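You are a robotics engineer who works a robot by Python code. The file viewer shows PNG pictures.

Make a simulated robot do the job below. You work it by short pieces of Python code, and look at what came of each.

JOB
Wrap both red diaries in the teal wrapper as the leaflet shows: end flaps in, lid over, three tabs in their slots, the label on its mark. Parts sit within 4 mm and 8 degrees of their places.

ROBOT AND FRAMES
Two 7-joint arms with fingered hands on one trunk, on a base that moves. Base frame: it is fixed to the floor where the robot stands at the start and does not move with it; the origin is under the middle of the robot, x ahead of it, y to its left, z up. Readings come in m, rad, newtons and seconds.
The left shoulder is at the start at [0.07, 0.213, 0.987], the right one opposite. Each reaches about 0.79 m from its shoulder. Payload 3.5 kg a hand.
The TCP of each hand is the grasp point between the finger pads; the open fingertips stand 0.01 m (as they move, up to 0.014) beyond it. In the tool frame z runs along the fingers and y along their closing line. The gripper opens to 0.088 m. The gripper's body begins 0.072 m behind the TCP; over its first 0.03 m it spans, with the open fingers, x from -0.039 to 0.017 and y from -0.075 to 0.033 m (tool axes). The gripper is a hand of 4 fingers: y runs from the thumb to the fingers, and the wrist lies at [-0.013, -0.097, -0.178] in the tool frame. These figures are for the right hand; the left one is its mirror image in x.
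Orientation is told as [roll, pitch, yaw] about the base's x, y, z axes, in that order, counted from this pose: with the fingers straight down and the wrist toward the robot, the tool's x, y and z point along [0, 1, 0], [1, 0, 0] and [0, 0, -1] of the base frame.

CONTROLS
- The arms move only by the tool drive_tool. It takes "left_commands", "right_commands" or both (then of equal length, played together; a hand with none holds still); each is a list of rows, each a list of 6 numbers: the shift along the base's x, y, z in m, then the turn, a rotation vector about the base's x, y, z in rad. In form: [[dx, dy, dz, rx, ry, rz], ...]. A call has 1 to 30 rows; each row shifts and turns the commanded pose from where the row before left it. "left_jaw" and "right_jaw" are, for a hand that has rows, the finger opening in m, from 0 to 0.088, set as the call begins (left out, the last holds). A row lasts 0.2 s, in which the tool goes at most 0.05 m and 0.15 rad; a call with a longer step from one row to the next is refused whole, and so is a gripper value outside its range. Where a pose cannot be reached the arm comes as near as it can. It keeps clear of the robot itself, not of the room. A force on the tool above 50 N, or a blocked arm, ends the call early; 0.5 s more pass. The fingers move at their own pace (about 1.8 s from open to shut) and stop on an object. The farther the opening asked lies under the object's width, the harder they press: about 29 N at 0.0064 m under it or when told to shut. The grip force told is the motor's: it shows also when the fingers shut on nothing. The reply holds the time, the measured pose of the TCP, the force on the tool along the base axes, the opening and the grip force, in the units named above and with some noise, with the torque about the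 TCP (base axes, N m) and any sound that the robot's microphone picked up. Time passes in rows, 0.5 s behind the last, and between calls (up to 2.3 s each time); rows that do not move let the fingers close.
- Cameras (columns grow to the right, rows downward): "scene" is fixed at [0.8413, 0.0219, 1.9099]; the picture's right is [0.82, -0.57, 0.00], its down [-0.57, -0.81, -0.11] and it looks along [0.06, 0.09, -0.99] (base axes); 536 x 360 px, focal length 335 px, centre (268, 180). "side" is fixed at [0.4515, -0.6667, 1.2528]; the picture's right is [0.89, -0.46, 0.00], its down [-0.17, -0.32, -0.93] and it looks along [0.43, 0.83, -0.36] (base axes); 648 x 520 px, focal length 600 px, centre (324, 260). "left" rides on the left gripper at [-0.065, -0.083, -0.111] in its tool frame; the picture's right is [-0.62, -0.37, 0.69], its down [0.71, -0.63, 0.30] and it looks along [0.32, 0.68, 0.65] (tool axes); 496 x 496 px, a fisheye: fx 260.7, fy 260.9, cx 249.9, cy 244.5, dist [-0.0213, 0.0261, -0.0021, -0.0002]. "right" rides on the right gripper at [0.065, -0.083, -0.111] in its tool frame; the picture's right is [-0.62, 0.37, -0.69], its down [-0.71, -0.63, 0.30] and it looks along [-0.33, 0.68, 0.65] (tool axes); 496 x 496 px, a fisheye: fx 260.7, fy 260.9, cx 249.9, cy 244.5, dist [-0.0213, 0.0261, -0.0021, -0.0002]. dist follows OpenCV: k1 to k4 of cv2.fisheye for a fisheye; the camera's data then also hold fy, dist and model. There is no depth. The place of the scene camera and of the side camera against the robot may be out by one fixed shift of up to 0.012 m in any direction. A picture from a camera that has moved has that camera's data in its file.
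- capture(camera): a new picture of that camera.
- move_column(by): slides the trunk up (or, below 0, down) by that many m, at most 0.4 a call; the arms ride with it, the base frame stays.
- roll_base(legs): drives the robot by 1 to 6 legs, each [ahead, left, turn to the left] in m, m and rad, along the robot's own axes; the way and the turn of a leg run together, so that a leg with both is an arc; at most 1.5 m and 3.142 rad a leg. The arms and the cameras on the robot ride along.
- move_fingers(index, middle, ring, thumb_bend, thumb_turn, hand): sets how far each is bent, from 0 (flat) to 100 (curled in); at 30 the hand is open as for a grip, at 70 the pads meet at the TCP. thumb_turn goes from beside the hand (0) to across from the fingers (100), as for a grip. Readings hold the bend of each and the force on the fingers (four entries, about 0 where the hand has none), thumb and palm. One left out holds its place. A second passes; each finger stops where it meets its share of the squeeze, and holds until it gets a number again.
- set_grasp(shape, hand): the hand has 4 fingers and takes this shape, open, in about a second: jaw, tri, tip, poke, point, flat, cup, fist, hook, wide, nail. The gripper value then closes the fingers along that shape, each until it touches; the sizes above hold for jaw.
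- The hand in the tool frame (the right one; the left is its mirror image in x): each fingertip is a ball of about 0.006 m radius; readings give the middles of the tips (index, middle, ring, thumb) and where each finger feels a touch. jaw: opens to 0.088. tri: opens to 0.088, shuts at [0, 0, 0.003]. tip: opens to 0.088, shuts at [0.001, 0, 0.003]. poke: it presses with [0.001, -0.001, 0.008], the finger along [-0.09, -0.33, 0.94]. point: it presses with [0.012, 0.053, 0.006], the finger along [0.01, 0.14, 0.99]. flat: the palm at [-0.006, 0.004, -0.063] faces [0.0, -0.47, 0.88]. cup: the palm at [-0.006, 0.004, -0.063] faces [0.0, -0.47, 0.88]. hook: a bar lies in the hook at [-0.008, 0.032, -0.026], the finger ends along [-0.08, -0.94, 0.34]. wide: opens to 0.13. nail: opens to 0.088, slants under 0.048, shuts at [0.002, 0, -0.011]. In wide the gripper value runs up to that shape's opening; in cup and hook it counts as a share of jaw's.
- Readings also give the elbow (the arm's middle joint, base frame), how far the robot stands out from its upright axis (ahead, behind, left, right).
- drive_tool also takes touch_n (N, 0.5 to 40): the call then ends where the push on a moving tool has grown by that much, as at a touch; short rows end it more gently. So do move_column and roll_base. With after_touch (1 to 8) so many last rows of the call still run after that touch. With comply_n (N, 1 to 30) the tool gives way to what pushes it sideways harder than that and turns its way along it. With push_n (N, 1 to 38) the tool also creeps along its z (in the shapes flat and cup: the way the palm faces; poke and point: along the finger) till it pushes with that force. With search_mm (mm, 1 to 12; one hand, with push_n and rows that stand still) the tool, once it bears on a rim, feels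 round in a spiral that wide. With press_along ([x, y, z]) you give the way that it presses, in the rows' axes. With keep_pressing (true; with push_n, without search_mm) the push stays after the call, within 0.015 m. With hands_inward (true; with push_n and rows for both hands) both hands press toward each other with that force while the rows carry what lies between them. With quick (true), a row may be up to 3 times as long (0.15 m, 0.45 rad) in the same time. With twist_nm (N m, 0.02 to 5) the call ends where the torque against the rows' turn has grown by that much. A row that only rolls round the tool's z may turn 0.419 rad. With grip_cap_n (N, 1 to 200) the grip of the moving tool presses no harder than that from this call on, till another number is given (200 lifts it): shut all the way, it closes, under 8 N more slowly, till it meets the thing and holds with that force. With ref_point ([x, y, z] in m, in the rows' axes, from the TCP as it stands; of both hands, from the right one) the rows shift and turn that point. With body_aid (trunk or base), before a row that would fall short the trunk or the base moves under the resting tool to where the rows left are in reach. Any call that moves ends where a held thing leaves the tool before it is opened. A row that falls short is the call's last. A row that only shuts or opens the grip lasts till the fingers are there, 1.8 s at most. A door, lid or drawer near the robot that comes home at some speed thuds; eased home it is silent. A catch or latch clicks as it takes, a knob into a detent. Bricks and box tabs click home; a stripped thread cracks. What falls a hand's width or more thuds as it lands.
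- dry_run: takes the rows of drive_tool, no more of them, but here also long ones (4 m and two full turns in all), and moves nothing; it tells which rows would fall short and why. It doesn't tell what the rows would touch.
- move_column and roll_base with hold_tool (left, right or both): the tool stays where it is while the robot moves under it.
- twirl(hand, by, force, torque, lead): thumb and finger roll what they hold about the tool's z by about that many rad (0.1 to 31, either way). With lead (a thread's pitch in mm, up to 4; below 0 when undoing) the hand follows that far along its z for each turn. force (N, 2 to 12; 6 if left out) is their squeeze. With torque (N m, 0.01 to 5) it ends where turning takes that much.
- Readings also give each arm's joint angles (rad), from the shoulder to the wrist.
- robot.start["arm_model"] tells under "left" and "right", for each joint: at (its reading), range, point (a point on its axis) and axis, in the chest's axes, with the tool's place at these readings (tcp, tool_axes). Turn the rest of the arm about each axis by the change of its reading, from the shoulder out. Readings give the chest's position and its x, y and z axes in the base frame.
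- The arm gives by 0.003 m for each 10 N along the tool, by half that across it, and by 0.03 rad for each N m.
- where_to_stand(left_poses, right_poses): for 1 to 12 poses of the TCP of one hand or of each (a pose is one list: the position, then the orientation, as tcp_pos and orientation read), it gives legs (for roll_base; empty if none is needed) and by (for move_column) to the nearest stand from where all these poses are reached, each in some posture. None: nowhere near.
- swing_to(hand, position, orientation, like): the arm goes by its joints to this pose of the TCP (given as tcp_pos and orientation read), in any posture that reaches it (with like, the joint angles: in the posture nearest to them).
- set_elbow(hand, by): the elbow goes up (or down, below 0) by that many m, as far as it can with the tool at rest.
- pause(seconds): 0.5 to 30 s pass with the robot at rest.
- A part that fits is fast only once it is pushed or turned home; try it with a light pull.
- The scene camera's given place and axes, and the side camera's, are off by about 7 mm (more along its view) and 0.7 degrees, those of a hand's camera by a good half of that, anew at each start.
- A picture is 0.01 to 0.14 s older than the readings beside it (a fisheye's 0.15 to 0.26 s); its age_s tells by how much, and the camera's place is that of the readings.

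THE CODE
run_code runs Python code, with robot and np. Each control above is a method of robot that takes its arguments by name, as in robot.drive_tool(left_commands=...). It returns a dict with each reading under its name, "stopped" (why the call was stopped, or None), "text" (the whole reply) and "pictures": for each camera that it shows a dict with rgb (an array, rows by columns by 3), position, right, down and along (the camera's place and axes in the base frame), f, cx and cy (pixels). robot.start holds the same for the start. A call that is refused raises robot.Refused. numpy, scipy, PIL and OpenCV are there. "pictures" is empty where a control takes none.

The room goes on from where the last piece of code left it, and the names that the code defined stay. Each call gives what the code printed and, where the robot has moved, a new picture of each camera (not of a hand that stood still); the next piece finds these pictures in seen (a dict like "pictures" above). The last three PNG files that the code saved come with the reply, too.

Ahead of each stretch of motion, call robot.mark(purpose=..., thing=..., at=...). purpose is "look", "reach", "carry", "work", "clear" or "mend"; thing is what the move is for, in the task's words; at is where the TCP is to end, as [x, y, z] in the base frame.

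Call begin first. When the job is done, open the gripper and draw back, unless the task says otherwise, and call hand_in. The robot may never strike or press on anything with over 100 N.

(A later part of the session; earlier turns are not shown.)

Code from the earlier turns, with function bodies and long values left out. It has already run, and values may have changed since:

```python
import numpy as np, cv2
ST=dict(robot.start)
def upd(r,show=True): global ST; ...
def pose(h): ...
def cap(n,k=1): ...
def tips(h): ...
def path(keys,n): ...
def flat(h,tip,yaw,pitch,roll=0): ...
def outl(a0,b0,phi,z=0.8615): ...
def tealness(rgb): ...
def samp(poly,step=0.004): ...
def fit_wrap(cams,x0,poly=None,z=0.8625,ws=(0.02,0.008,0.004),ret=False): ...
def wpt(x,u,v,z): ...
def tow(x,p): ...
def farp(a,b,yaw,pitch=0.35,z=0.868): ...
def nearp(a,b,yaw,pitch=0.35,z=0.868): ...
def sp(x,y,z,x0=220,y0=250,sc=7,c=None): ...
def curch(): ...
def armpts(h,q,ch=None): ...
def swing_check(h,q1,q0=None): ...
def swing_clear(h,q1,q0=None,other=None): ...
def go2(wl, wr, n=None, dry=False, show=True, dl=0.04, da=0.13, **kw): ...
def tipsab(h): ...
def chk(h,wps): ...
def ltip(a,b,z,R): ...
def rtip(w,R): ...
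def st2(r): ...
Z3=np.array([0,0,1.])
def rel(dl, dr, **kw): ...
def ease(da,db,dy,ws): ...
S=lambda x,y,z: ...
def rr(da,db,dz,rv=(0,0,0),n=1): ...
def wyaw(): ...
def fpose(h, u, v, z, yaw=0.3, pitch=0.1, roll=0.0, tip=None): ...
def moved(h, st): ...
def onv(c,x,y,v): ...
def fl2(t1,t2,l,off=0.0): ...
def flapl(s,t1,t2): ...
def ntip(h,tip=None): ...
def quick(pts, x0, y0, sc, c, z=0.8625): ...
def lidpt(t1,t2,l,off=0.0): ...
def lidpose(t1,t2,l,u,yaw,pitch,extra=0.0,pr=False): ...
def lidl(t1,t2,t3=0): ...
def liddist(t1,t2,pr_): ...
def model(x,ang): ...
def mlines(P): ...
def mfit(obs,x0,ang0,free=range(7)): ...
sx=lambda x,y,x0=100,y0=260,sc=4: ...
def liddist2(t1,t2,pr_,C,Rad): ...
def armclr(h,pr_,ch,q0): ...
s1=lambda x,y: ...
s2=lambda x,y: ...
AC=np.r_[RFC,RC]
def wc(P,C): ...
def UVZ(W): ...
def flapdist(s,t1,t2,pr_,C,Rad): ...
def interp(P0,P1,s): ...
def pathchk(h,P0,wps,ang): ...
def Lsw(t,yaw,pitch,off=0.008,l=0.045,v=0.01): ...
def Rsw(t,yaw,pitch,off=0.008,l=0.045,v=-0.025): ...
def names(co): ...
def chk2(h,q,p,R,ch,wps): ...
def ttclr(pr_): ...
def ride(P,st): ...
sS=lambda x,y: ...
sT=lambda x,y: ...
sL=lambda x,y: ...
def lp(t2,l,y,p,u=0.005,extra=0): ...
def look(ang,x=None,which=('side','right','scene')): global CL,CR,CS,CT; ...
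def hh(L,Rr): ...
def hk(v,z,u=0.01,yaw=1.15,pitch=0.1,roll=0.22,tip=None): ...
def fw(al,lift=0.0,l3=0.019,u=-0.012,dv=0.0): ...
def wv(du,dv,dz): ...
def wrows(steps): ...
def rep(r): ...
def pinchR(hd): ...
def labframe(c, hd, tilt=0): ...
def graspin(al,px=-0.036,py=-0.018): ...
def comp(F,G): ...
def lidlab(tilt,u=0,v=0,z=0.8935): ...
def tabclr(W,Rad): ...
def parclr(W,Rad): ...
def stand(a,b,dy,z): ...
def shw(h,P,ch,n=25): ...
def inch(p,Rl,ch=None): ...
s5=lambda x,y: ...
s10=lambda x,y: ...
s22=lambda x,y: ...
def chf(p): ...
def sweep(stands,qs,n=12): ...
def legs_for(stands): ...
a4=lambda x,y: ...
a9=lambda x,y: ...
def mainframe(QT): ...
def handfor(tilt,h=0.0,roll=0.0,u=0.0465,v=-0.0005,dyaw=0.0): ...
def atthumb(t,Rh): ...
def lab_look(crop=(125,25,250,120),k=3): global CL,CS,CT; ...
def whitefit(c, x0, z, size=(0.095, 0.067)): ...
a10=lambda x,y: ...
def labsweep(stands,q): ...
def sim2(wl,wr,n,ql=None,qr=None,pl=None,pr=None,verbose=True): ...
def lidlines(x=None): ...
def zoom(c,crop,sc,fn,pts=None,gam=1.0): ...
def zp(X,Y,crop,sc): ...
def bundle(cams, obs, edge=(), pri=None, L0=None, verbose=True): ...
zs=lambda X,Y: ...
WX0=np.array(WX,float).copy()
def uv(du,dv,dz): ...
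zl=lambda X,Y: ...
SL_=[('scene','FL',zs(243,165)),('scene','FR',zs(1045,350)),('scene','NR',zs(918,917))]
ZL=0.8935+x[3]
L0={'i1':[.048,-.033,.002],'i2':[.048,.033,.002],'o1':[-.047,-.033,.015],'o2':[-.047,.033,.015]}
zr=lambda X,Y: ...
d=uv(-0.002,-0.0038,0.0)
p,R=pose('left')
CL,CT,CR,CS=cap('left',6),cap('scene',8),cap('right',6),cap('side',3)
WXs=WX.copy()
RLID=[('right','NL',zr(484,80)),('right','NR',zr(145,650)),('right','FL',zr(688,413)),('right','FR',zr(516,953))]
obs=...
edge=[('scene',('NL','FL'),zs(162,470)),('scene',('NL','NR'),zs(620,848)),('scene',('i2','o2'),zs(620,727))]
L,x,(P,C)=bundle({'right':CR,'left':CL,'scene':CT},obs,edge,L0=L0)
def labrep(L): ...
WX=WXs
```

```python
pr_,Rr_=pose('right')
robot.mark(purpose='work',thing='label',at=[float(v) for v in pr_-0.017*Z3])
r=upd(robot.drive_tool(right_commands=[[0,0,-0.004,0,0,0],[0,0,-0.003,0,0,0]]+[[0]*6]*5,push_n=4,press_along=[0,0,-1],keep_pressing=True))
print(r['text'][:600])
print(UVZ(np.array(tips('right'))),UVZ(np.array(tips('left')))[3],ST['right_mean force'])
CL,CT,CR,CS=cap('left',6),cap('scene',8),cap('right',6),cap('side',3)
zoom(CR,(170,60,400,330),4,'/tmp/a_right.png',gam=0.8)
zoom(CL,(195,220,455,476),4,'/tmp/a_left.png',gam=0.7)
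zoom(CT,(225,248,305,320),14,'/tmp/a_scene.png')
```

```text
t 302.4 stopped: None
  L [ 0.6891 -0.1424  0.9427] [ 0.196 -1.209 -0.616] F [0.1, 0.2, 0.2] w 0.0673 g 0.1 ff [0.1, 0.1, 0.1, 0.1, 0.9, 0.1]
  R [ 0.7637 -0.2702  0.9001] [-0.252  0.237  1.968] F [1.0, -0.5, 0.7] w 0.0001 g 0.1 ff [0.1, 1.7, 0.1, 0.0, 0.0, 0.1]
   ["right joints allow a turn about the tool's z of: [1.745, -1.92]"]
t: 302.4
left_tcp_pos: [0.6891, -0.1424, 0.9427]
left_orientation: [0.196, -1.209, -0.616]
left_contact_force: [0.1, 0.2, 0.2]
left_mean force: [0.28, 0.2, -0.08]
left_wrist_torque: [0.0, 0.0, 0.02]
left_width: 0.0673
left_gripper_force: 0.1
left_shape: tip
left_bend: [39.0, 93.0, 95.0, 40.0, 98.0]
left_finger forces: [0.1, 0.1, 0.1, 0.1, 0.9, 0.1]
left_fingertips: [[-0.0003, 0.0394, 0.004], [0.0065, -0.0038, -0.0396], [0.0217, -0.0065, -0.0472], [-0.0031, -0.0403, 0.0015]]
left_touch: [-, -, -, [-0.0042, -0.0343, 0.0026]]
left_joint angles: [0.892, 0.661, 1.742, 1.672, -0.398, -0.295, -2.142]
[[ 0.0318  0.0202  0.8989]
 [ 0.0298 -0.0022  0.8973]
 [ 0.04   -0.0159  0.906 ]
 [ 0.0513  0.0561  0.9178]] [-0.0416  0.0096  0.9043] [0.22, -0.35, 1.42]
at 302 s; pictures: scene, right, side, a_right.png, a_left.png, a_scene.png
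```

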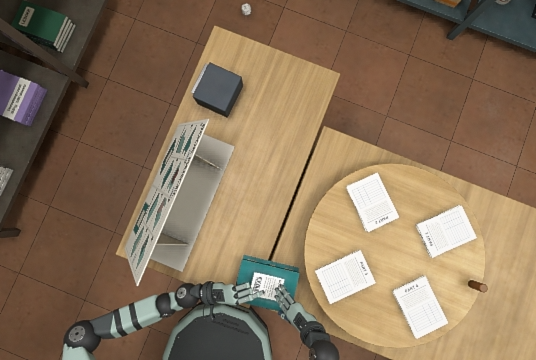

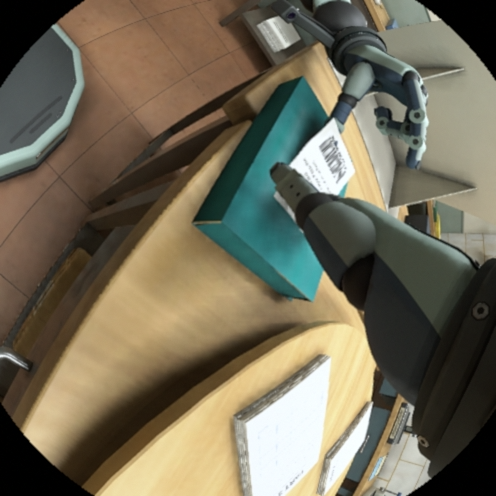

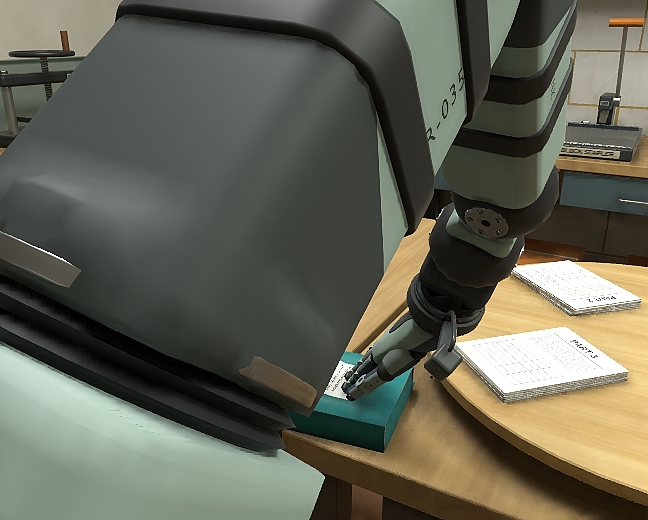

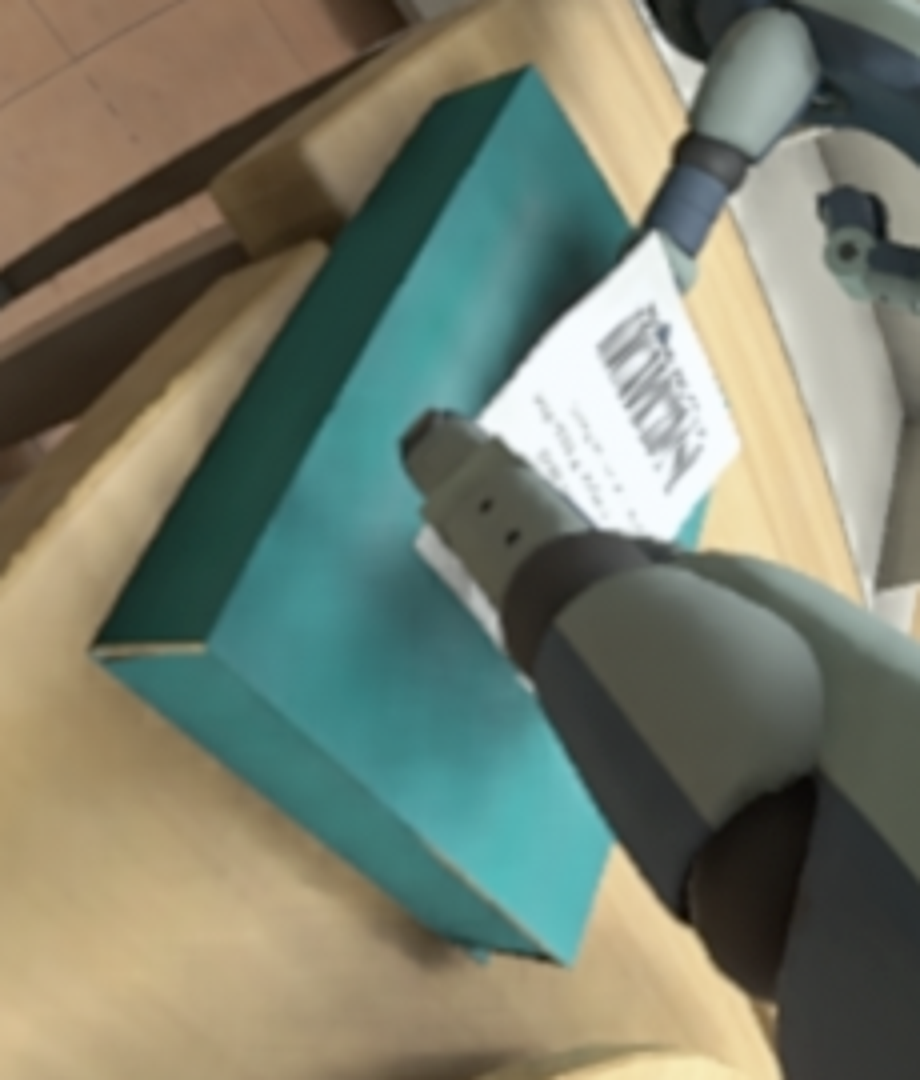

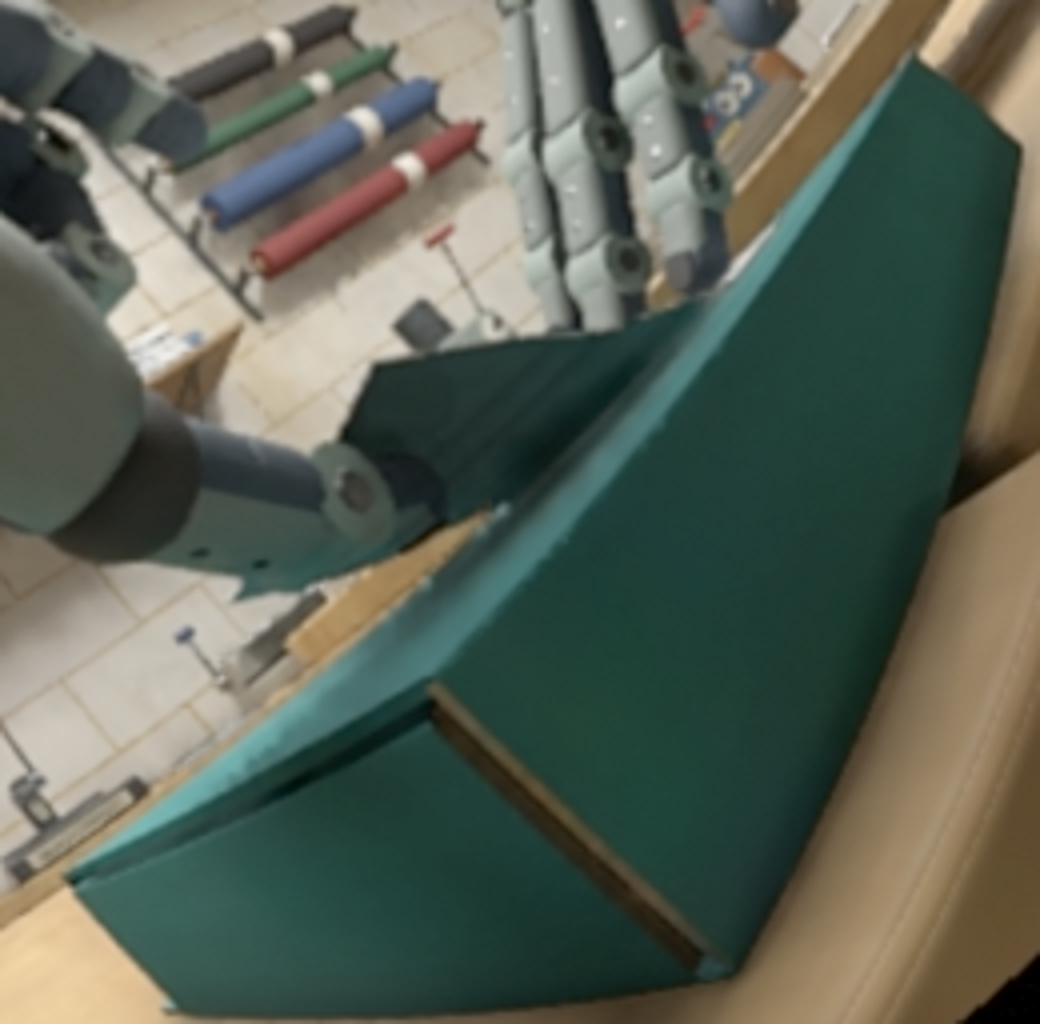

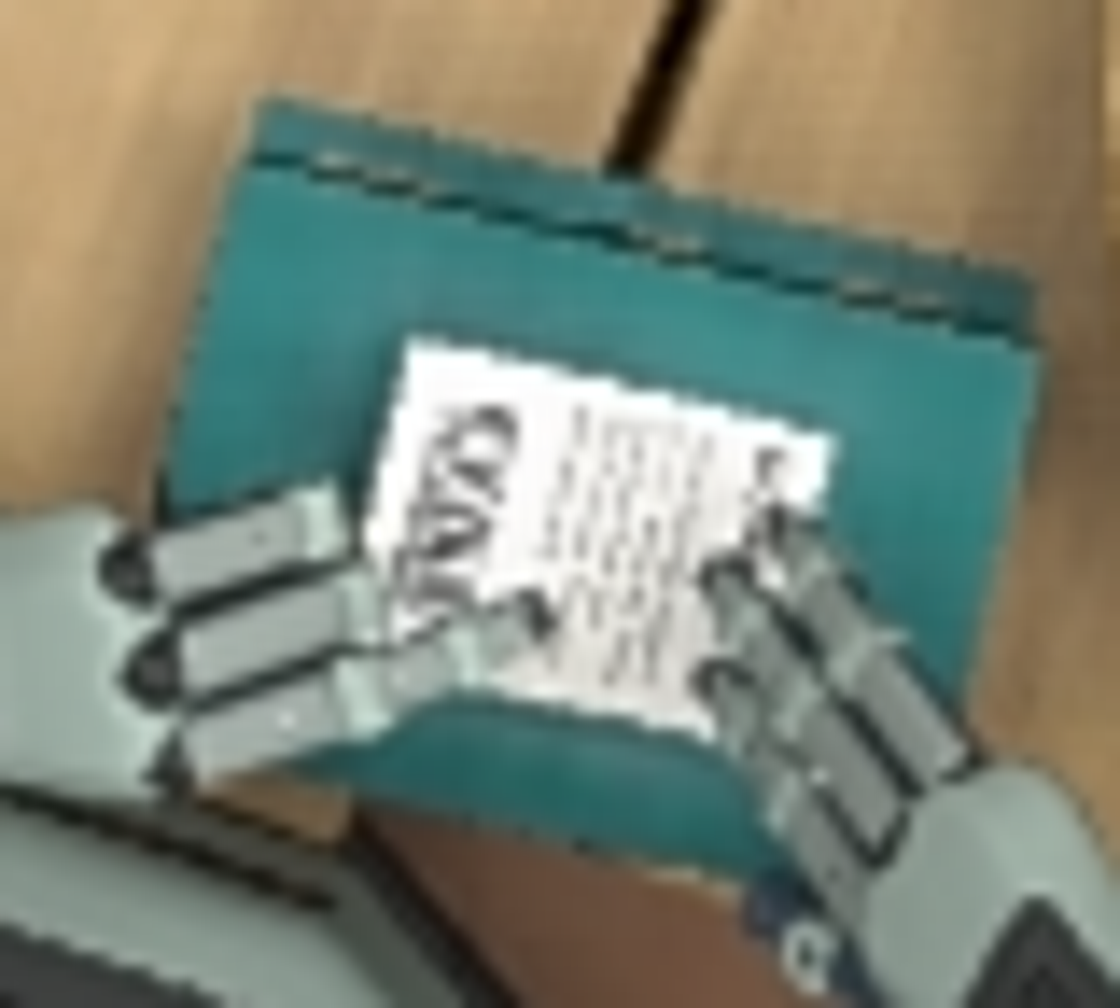

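```python
print(r['text'][600:])
WXs=WX.copy();WX=WX0.copy()
obs=[('right','NL',zr(530,65)),('right','NR',zr(209,648)),('right','FR',zr(570,966))]+SL_[:2]+[('right','i2',zr(413,543)),('right','o2',zr(655,230)),('right','o1',zr(740,445)),
('left','NR',zl(916,54)),('left','NL',zl(432,678)),('left','FL',zl(66,875)),('left','o2',zl(376,363)),('left','o1',zl(230,598)),
('scene','i1',zs(835,438)),('scene','o1',zs(408,342))]
edge=[('scene',('NL','FL'),zs(162,470)),('scene',('NL','NR'),zs(620,848)),('right',('FL','FR'),zr(710,495)),('right',('NL','FL'),zr(635,225)),('right',('i1','i2'),zr(525,688))]
L,x,(P,C)=bundle({'right':CR,'left':CL,'scene':CT},obs,edge,L0=L0,pri={'i1':(0.0006,0.0005),'i2':(0.0006,0.0005)})
labrep(L)
WX=WXs
```

```text
left_elbow: [0.2362, 0.0256, 0.963]
right_tcp_pos: [0.7637, -0.2702, 0.9001]
right_orientation: [-0.252, 0.237, 1.968]
right_contact_force: [1.0, -0.5, 0.7]
right_mean force: [0.22, -0.35, 1.42]
right_still pressing with: 4
right_wrist_torque: [0.12, 0.04, -0.01]
right_width: 0.0001
right_gripper_force: 0.1
right_shape: flat
right_bend: [0.0, 0.0, 0.0, 70.0, 0.0]
right_finger forces: [0.1, 1.7, 0.1, 0.0, 0.0, 0.1]
right_fingertips: [[0.0099, 0.0807, -0.0214], [-0.0102, 0.0898, -0.0168], [-0.0277, 0.0826, -0.0197], [0.034, 0.0472, -0.0393]]
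right_touch: [-, [-0.0078, 0.0912, -0.0129], -, -]
right_joint angles: [2.405, 0.129, 0.003, 1.803, -0.302, -0.316, -1.422]
right_elbow: [0.6128, -0.4689, 1.3176]
right joints allow a turn about the tool's z of: [1.745, -1.92]
trunk travel left (down, up): [-0.681, 0.159]
robot x, y, heading: [0.2332, -0.4343, 0.622]
stands out: [0.572, 0.265, 0.441, 0.301]
chest position: [0.2347, -0.427, 1.119]
chest axes: [[0.8139, 0.5811, -0.0031], [-0.5811, 0.8139, 0.0], [0.0025, 0.0019, 1.0]]
cost 8.0 lid [ 1.7  0.2  4.2 -2.8  0.1 -0.8]
right [ 0.2  0.9  0.5 -2.2 -2.7  3.5]
left [-2.  -2.8 -0.  -3.1 -0.6  3.3]
scene [ 0.2  0.   0.1 -0.2  1.2  0.8]
i1 [ 49.2 -32.9   0.6] +- [0.9 1.3 0.5] start [ 48. -33.   2.]
i2 [46.6 33.6  0.6] +- [0.8 0.8 0.5] start [48. 33.  2.]
o1 [-43.2 -35.4  20.7] +- [0.5 0.7 0.4] start [-47. -33.  15.]
o2 [-44.1  29.6  26.1] +- [0.6 0.7 0.4] start [-47.  33.  15.]
[ 1.5 -0.2 -0.1 -0.1  0.   0.3 -0.6 -0.9 -0.7  0.3 -0.   0.   0.1 -0.   0.3 -0.3  0.3  0.1 -0.  -0.4 -0.4  0.3  0.   0.   0.   0.2  0.1  0.   0.7  0.1  0.7
  0.4  0.7  1.3  0.1]
free edge [47.9  0.3  0.6] held edge [-43.7  -2.9  23.4] yaw long 2.0 yaw free 2.2 yaw held 0.7
width 0.0666 0.0652 len 0.0946 0.0943
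at 302 s; pictures: none, as the robot has not moved
```

```python
p,R=pose('left')
d=uv(-0.024,0.001,0.004)
robot.mark(purpose='clear',thing='label',at=[float(v) for v in p+d])
r=upd(robot.drive_tool(left_commands=[[0]*6]*2+[[float(v) for v in np.r_[d/6,0,0,0]]]*6,touch_n=3.5))
print(UVZ(np.array(tips('right'))),UVZ(np.array(tips('left')))[3],ST['left_touch'])
CL,CT,CR,CS=cap('left',6),cap('scene',8),cap('right',6),cap('side',3)
zoom(CR,(170,60,400,330),4,'/tmp/a_right.png',gam=0.8)
zoom(CL,(195,220,455,476),4,'/tmp/a_left.png',gam=0.7)
zoom(CT,(225,248,305,320),14,'/tmp/a_scene.png')
```

```text
t 303.8 stopped: stopped in row 5 (left hand): the force on the tool changed by as much as was asked; the commanded pose now lies on the row's line, as far along as the tool got
  L [ 0.6867 -0.1404  0.9432] [ 0.196 -1.209 -0.615] F [0.9, -0.2, 0.2] w 0.0682 g 0.1 ff [0.0, 0.1, 0.1, 0.0, 0.0, 0.1]
  R [ 0.7636 -0.2704  0.8997] [-0.251  0.234  1.97 ] F [-1.2, 0.4, 3.6] w 0.0001 g 0.2 ff [1.5, 1.6, 0.0, 0.0, 0.0, 0.0]
   ["left joints allow a turn about the tool's z of: [2.443, -2.967]", "stopped in row 5 (left hand): the force on the tool changed by as much as was asked; the commanded pose now lies on the row's line, as far along as the tool got"]
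[[ 0.0331  0.0197  0.8973]
 [ 0.0299 -0.0004  0.8968]
 [ 0.04   -0.0155  0.9058]
 [ 0.0515  0.0564  0.9176]] [-0.0451  0.0088  0.9048] [None, None, None, [-0.0042, -0.0343, 0.0026]]
at 304 s; pictures: scene, side, a_right.png, a_left.png, a_scene.png
```

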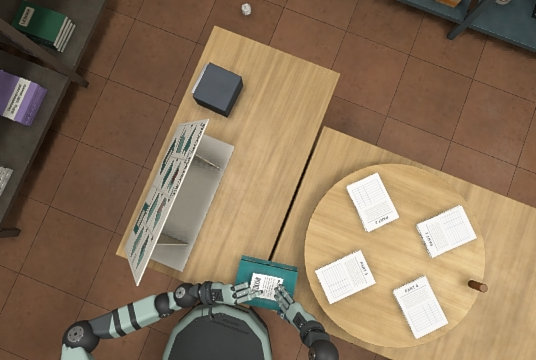

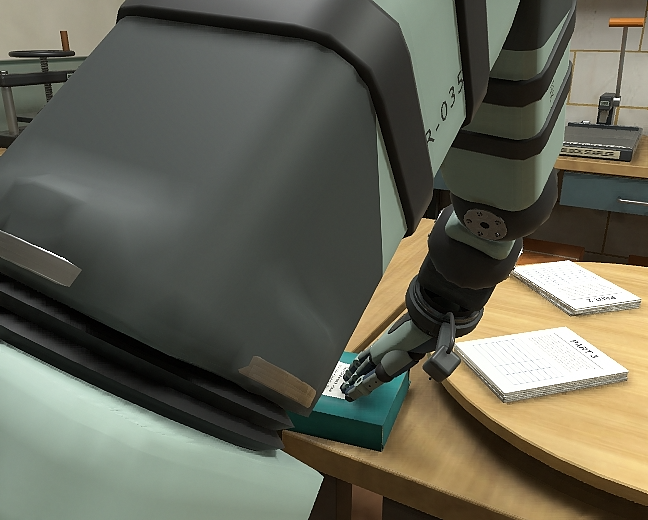

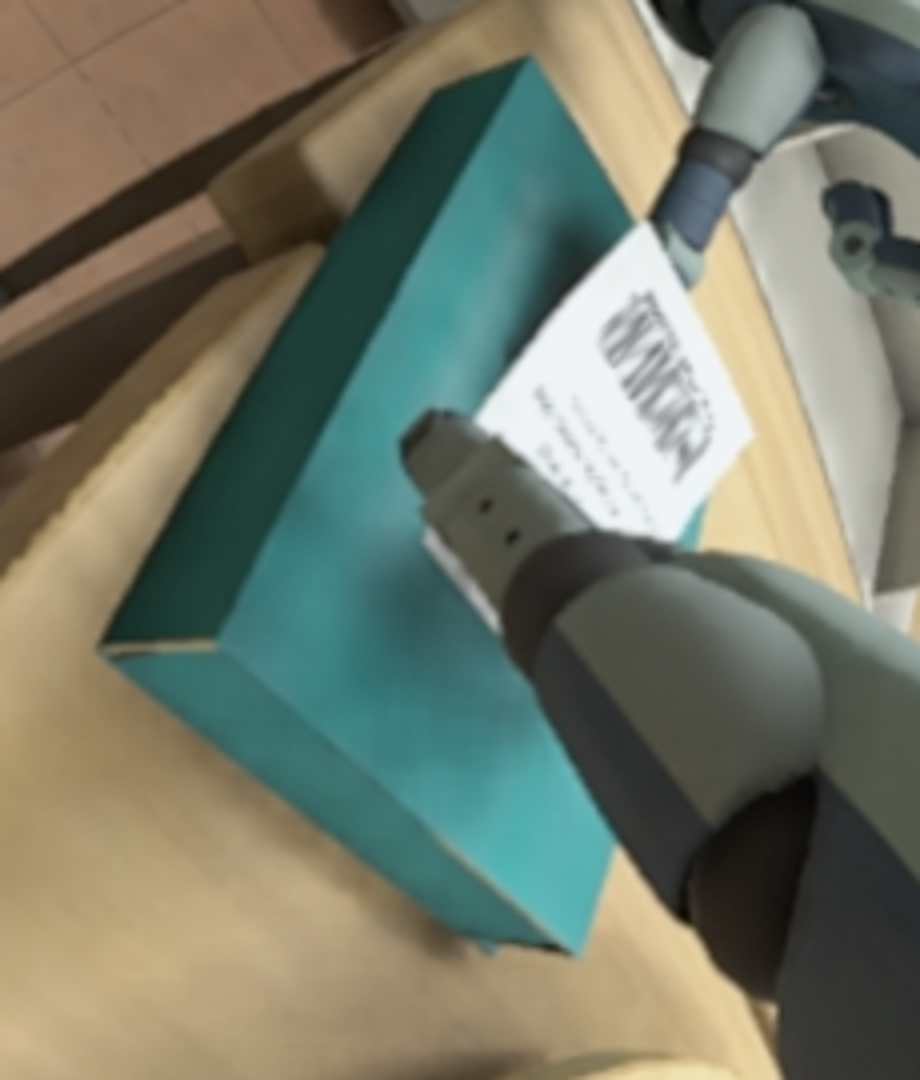

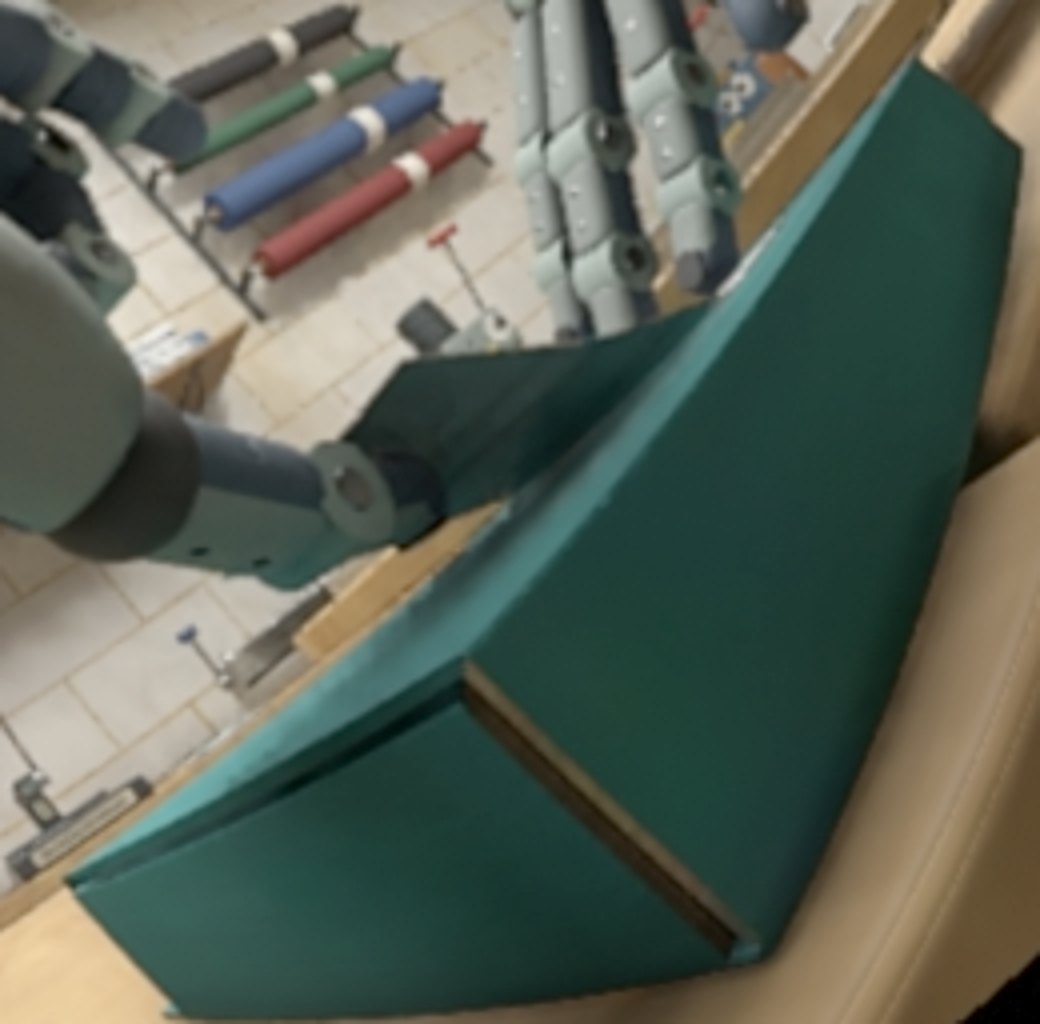

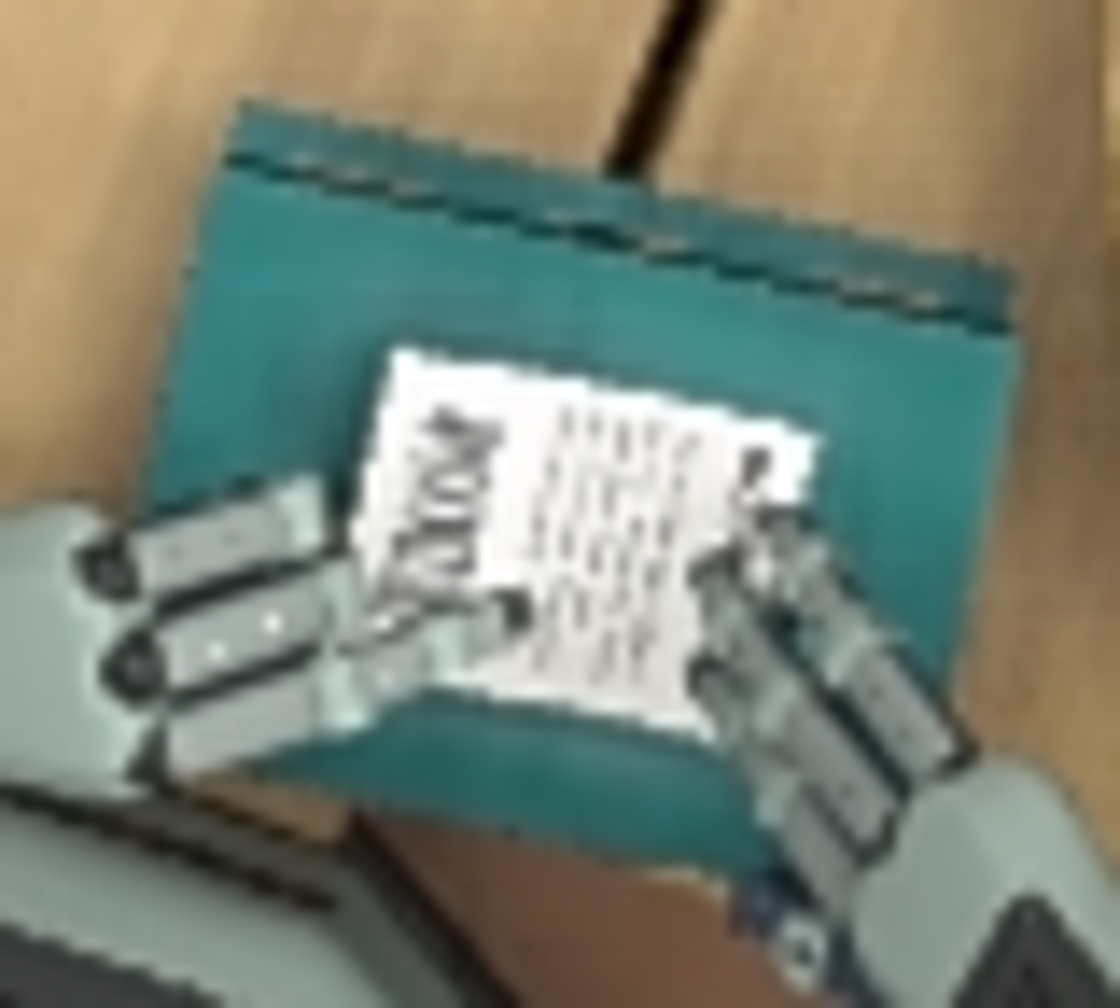

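```python
WX0=WX0+np.r_[0.002,0.004,0.004]
WX=WX0.copy()
obs=[('right','NL',zr(530,55)),('right','NR',zr(219,645)),('right','FR',zr(581,956)),('scene','FL',zs(222,163)),('scene','FR',zs(1022,340)),('right','i2',zr(420,540)),('right','o2',zr(646,219)),('right','o1',zr(755,432)),
('left','NR',zl(917,56)),('left','NL',zl(467,655)),('left','FL',zl(66,880)),('left','o2',zl(406,362)),
('scene','i1',zs(822,435)),('scene','o1',zs(392,347))]
edge=[('scene',('NL','FL'),zs(143,480)),('scene',('NL','NR'),zs(600,845)),('right',('FL','FR'),zr(708,495)),('right',('NL','FL'),zr(633,218)),('right',('i1','i2'),zr(500,633))]
L,x,(P,C)=bundle({'right':CR,'left':CL,'scene':CT},obs,edge,L0=L0,pri={'i1':(0.0006,0.0005),'i2':(0.0006,0.0005)})
labrep(L)
WX=WX0+x[:3];print(WX,np.degrees(WX[2]))
U3=wpt(WX,1,0,0)-wpt(WX,0,0,0);V3=wpt(WX,0,1,0)-wpt(WX,0,0,0)
print(UVZ(np.array(tips('left'))),UVZ(np.array(tips('right'))))
```

```text
cost 6.2 lid [ -1.1  -0.5 -16.1  -2.3  -0.   -0.6]
right [ 0.2  1.5  0.1 -2.6 -2.2  5. ]
left [-2.3 -1.6 -0.2 -1.8  0.1  4.4]
scene [ 0.1  0.1  0.2 -0.2  0.7 -0.4]
i1 [ 48.9 -32.5   0.8] +- [1.1 1.3 0.5] start [ 48. -33.   2.]
i2 [46.9 33.3  0.6] +- [0.8 0.8 0.5] start [48. 33.  2.]
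o1 [-43.1 -35.3  24.2] +- [1.1 1.  0.8] start [-47. -33.  15.]
o2 [-43.8  30.7  24. ] +- [0.6 0.7 0.3] start [-47.  33.  15.]
[ 0.6 -0.2  0.3 -0.3 -0.3  0.5 -0.4 -0.2  0.1  0.2  0.4 -0.4 -0.1  0.   0.  -0.1  0.4  0.3 -0.  -0.2 -0.3  0.2 -0.1 -0.  -0.9 -0.2  0.2 -0.1  1.   0.2  0.1
  0.2 -1.1]
free edge [47.9  0.4  0.7] held edge [-43.4  -2.3  24.1] yaw long 1.7 yaw free 1.8 yaw held 0.6
width 0.0658 0.066 len 0.095 0.0937
[ 0.0703 -0.0301  1.4143] 81.03431010204383
[[-0.0122 -0.0004  0.9786]
 [-0.067   0.0136  0.9538]
 [-0.0803  0.0028  0.955 ]
 [-0.0412  0.0079  0.9048]] [[ 0.0369  0.0201  0.8973]
 [ 0.034  -0.      0.8968]
 [ 0.0444 -0.015   0.9058]
 [ 0.0546  0.0571  0.9176]]
at 304 s; pictures: none, as the robot has not moved
```

```python
p,R=pose('left')
d=uv(-0.03,0.003,0.001)
robot.mark(purpose='clear',thing='label',at=[float(v) for v in p+d])
r=upd(robot.drive_tool(left_commands=[[float(v) for v in np.r_[d/6,0,0,0]]]*6,touch_n=3))
print(UVZ(np.array(tips('right'))),UVZ(np.array(tips('left')))[3])
CL,CT,CR,CS=cap('left',6),cap('scene',8),cap('right',6),cap('side',3)
zoom(CR,(170,60,400,330),4,'/tmp/a_right.png',gam=0.8)
zoom(CL,(195,220,455,476),4,'/tmp/a_left.png',gam=0.7)
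zoom(CT,(225,248,305,320),14,'/tmp/a_scene.png')
```

```text
t 305.6 stopped: None
  L [ 0.6656 -0.1194  0.946 ] [ 0.196 -1.209 -0.615] F [-0.5, 0.4, -0.2] w 0.0686 g 0.1 ff [0.0, 0.1, 0.0, 0.1, 0.1, 0.1]
  R [ 0.7636 -0.27    0.8995] [-0.253  0.232  1.973] F [-0.8, 0.7, 5.2] w 0.0001 g 0.0 ff [1.6, 3.4, 0.0, 0.0, 0.1, 0.0]
   ["left joints allow a turn about the tool's z of: [2.269, -1.92]"]
[[ 0.0366  0.0201  0.8972]
 [ 0.0351  0.0006  0.8961]
 [ 0.0439 -0.015   0.9058]
 [ 0.0544  0.0571  0.9174]] [-0.0709  0.0094  0.9076]
at 306 s; pictures: scene, left, side, a_right.png, a_left.png, a_scene.png
```

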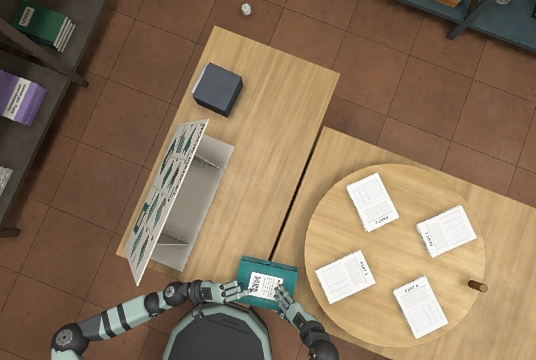

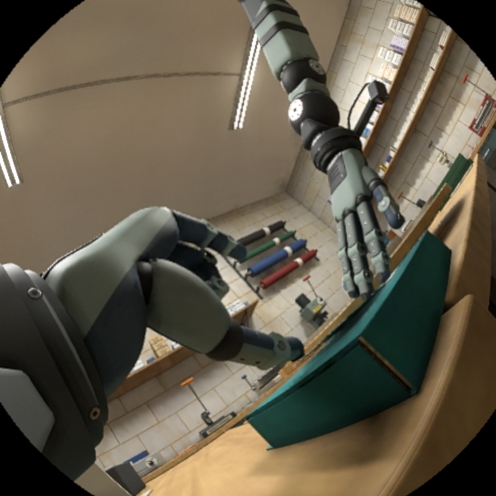

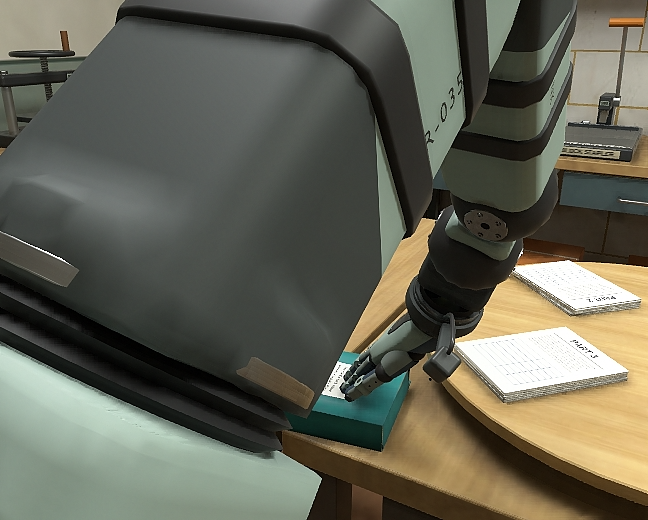

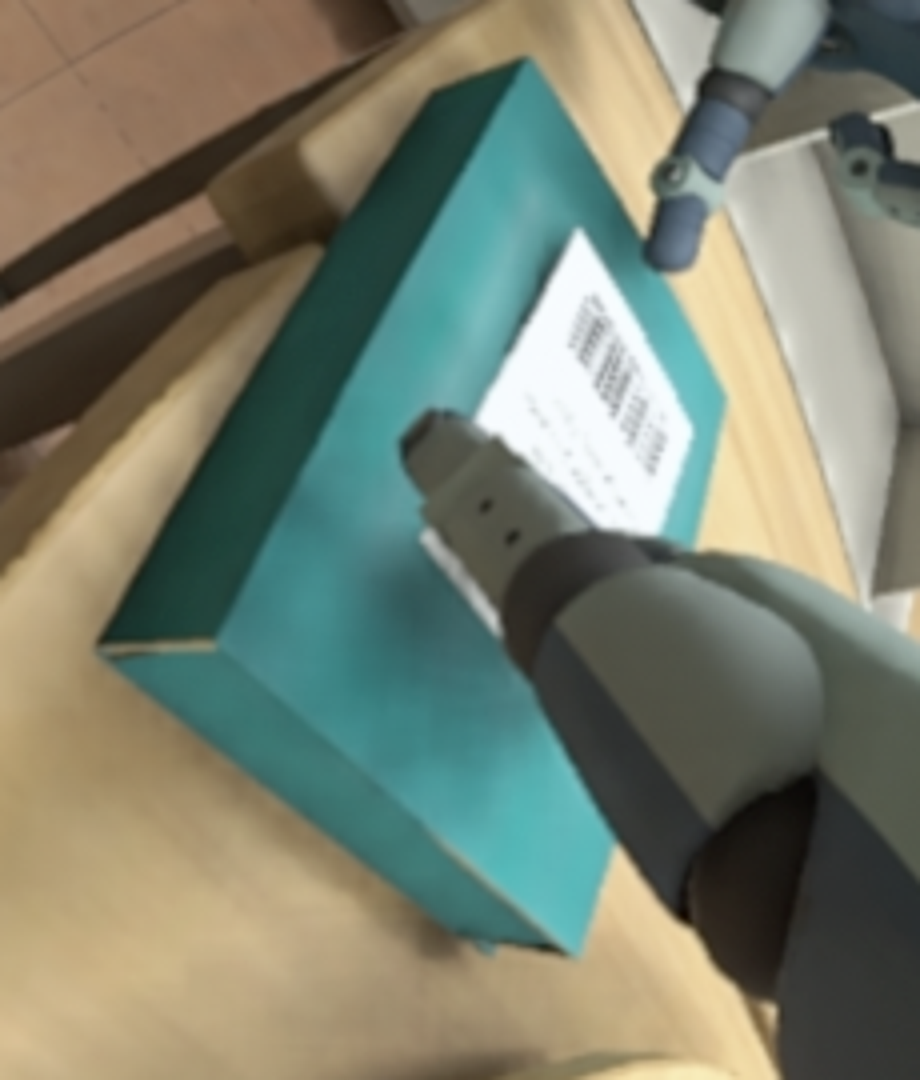

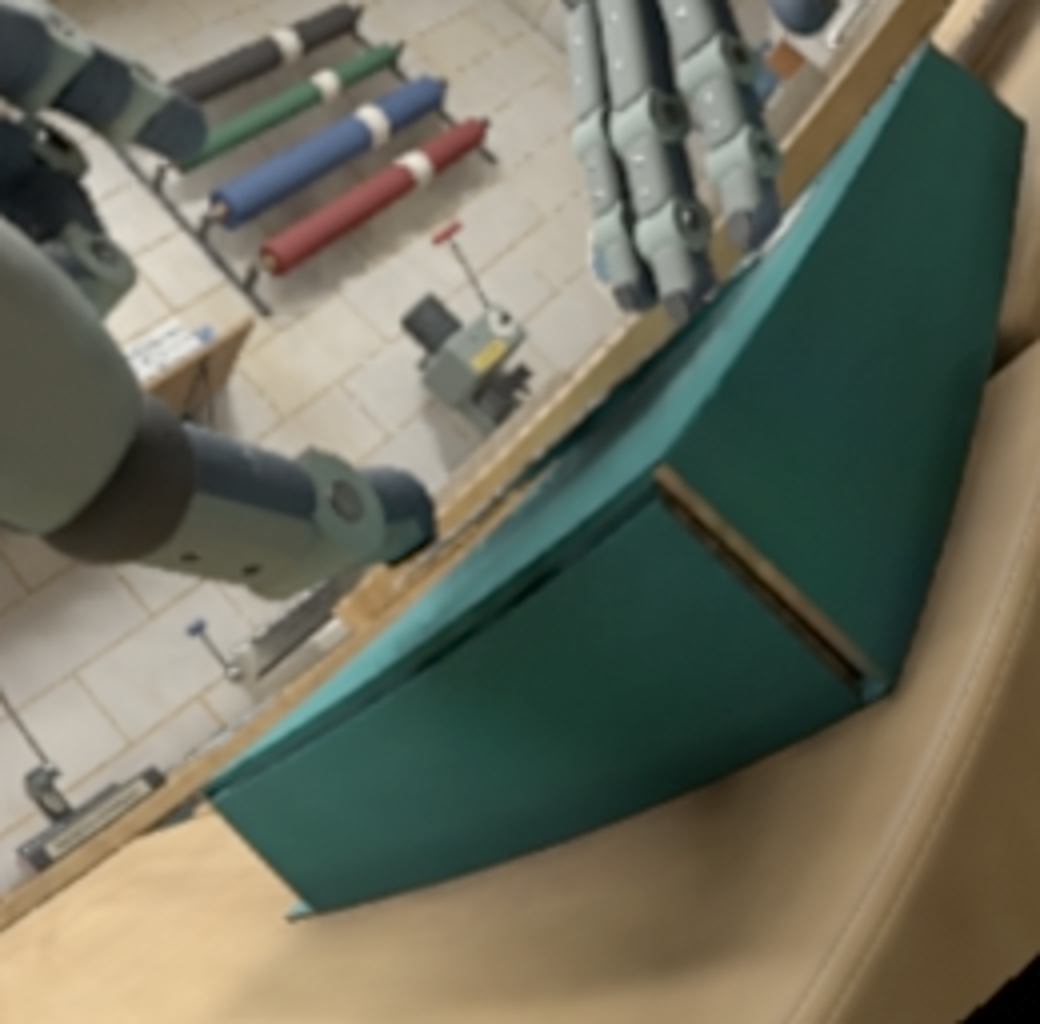

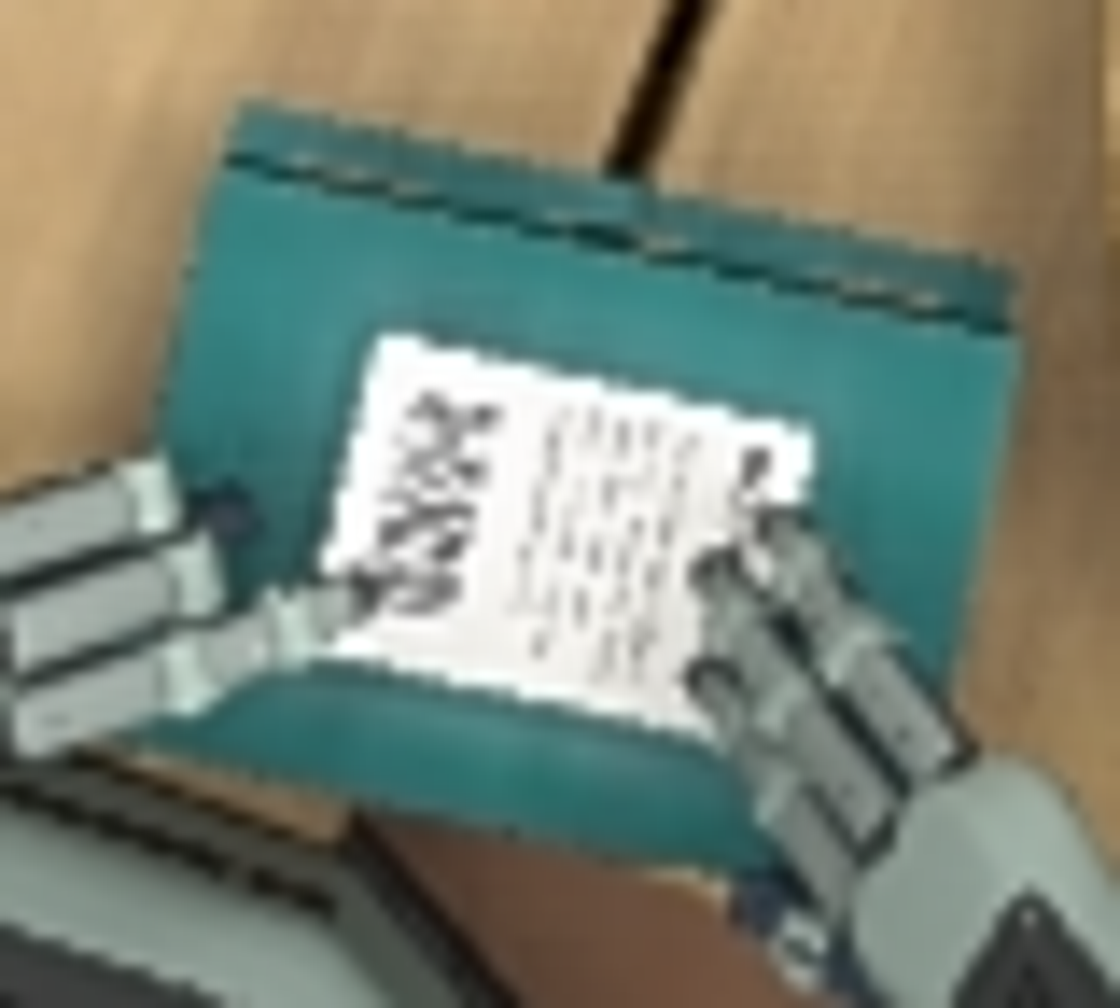

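```python
WX0=WX.copy()
obs=[('right','NL',zr(528,56)),('right','NR',zr(218,645)),('right','FR',zr(580,957)),('right','FL',zr(727,400)),('scene','FL',zs(222,163)),('scene','FR',zs(1022,340)),('right','i2',zr(418,537)),('right','o2',zr(581,227)),('right','o1',zr(693,437)),
('scene','i1',zs(818,430)),('scene','o1',zs(378,333))]
edge=[('scene',('NL','FL'),zs(158,430)),('scene',('NL','NR'),zs(600,845)),('scene',('NL','NR'),zs(200,762)),('right',('i1','i2'),zr(500,633)),('scene',('o2','i2'),zs(380,668)),('scene',('o2','o1'),zs(325,545))]
L,x,(P,C)=bundle({'right':CR,'scene':CT},obs,edge,L0=L0,pri={'i1':(0.0006,0.0005),'i2':(0.0006,0.0005)})
labrep(L);print('centre',(sum(L.values())/4*1000).round(1))
T3=np.array([[0.009,0.0777,-0.0177],[-0.0088,0.0893,-0.0163],[-0.0277,0.0826,-0.0197]]);n=np.cross(T3[1]-T3[0],T3[2]-T3[0]);n/=np.linalg.norm(n)
def three(u,v,h,ang):
    # fingers toward -u, turned by ang toward the far side; three tips level at height h
    e=T3[0]-T3[2];e/=np.linalg.norm(e);f=np.cross(n,e)
    F=-np.cos(ang)*U3-np.sin(ang)*V3;E=np.cross(F,-Z3)
    R=np.stack([E,F,-Z3],1)@np.stack([e,f,n],1).T
    return wpt(WX,u,v,ZL+h)-R@T3.mean(0),R
for ang in(0.2,0.4,0.6):
    P_=three(0.032,-0.001,0.005,ang);print(ang,np.linalg.det(P_[1]).round(2),(UVZ(P_[0]+T3@P_[1].T)-[0,0,ZL]).round(4).tolist(),ttclr(P_))
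    W=P_[0]+AC@P_[1].T;print((UVZ(W)-[0,0,ZL])[10:].round(3).tolist())
```

```text
cost 3.8 lid [-0.1  1.5 -6.1 -0.9 -0.3 -0.3]
right [ 0.5  0.3 -0.9 -0.3 -1.4  1.6]
scene [-0.  -0.1  0.1  0.3 -0.5 -0.7]
i1 [ 48.1 -33.6   0.8] +- [1.1 1.3 0.5] start [ 48. -33.   2.]
i2 [46.3 34.1  0.6] +- [0.9 0.8 0.5] start [48. 33.  2.]
o1 [-45.8 -35.7   6.6] +- [1.  1.  0.9] start [-47. -33.  15.]
o2 [-48.3  31.2   7.3] +- [1.6 0.9 1.1] start [-47.  33.  15.]
[ 0.3  0.1  0.4 -0.1 -0.1  0.5 -0.3  0.2 -0.7  0.3 -0.2 -0.2  0.3 -0.3 -0.  -0.3  0.  -0.6 -0.8 -0.2  0.8 -0.6  0.4  1.   0.2 -1.  -0.7  0.5]
free edge [47.2  0.3  0.7] held edge [-47.   -2.3   6.9] yaw long 1.6 yaw free 1.5 yaw held 2.1
width 0.0677 0.067 len 0.0941 0.0948
centre [ 0.1 -1.   3.8]
0.2 1.0 [[0.0314, 0.018, 0.005], [0.0259, -0.0026, 0.005], [0.0387, -0.0184, 0.005]] (np.float64(0.013), np.int64(14))
[[0.057, 0.051, 0.02], [0.078, 0.06, 0.028], [0.11, 0.063, 0.038], [0.142, 0.056, 0.05], [0.189, 0.045, 0.073], [0.19, 0.127, 0.064], [0.188, 0.096, 0.069], [0.099, 0.033, 0.039], [0.24, 0.053, 0.114]]
0.4 1.0 [[0.0276, 0.0175, 0.005], [0.0263, -0.0038, 0.005], [0.0421, -0.0167, 0.005]] (np.float64(0.027), np.int64(14))
[[0.046, 0.055, 0.02], [0.065, 0.068, 0.028], [0.095, 0.077, 0.038], [0.129, 0.077, 0.05], [0.177, 0.075, 0.073], [0.162, 0.156, 0.064], [0.166, 0.125, 0.069], [0.091, 0.045, 0.039], [0.225, 0.093, 0.114]]
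0.6 1.0 [[0.024, 0.0162, 0.005], [0.027, -0.0049, 0.005], [0.045, -0.0144, 0.005]] (np.float64(0.051), np.int64(14))
[[0.035, 0.057, 0.02], [0.051, 0.073, 0.028], [0.079, 0.088, 0.038], [0.111, 0.095, 0.05], [0.159, 0.103, 0.073], [0.128, 0.178, 0.064], [0.138, 0.149, 0.069], [0.08, 0.056, 0.039], [0.203, 0.13, 0.114]]
at 306 s; pictures: none, as the robot has not moved
```

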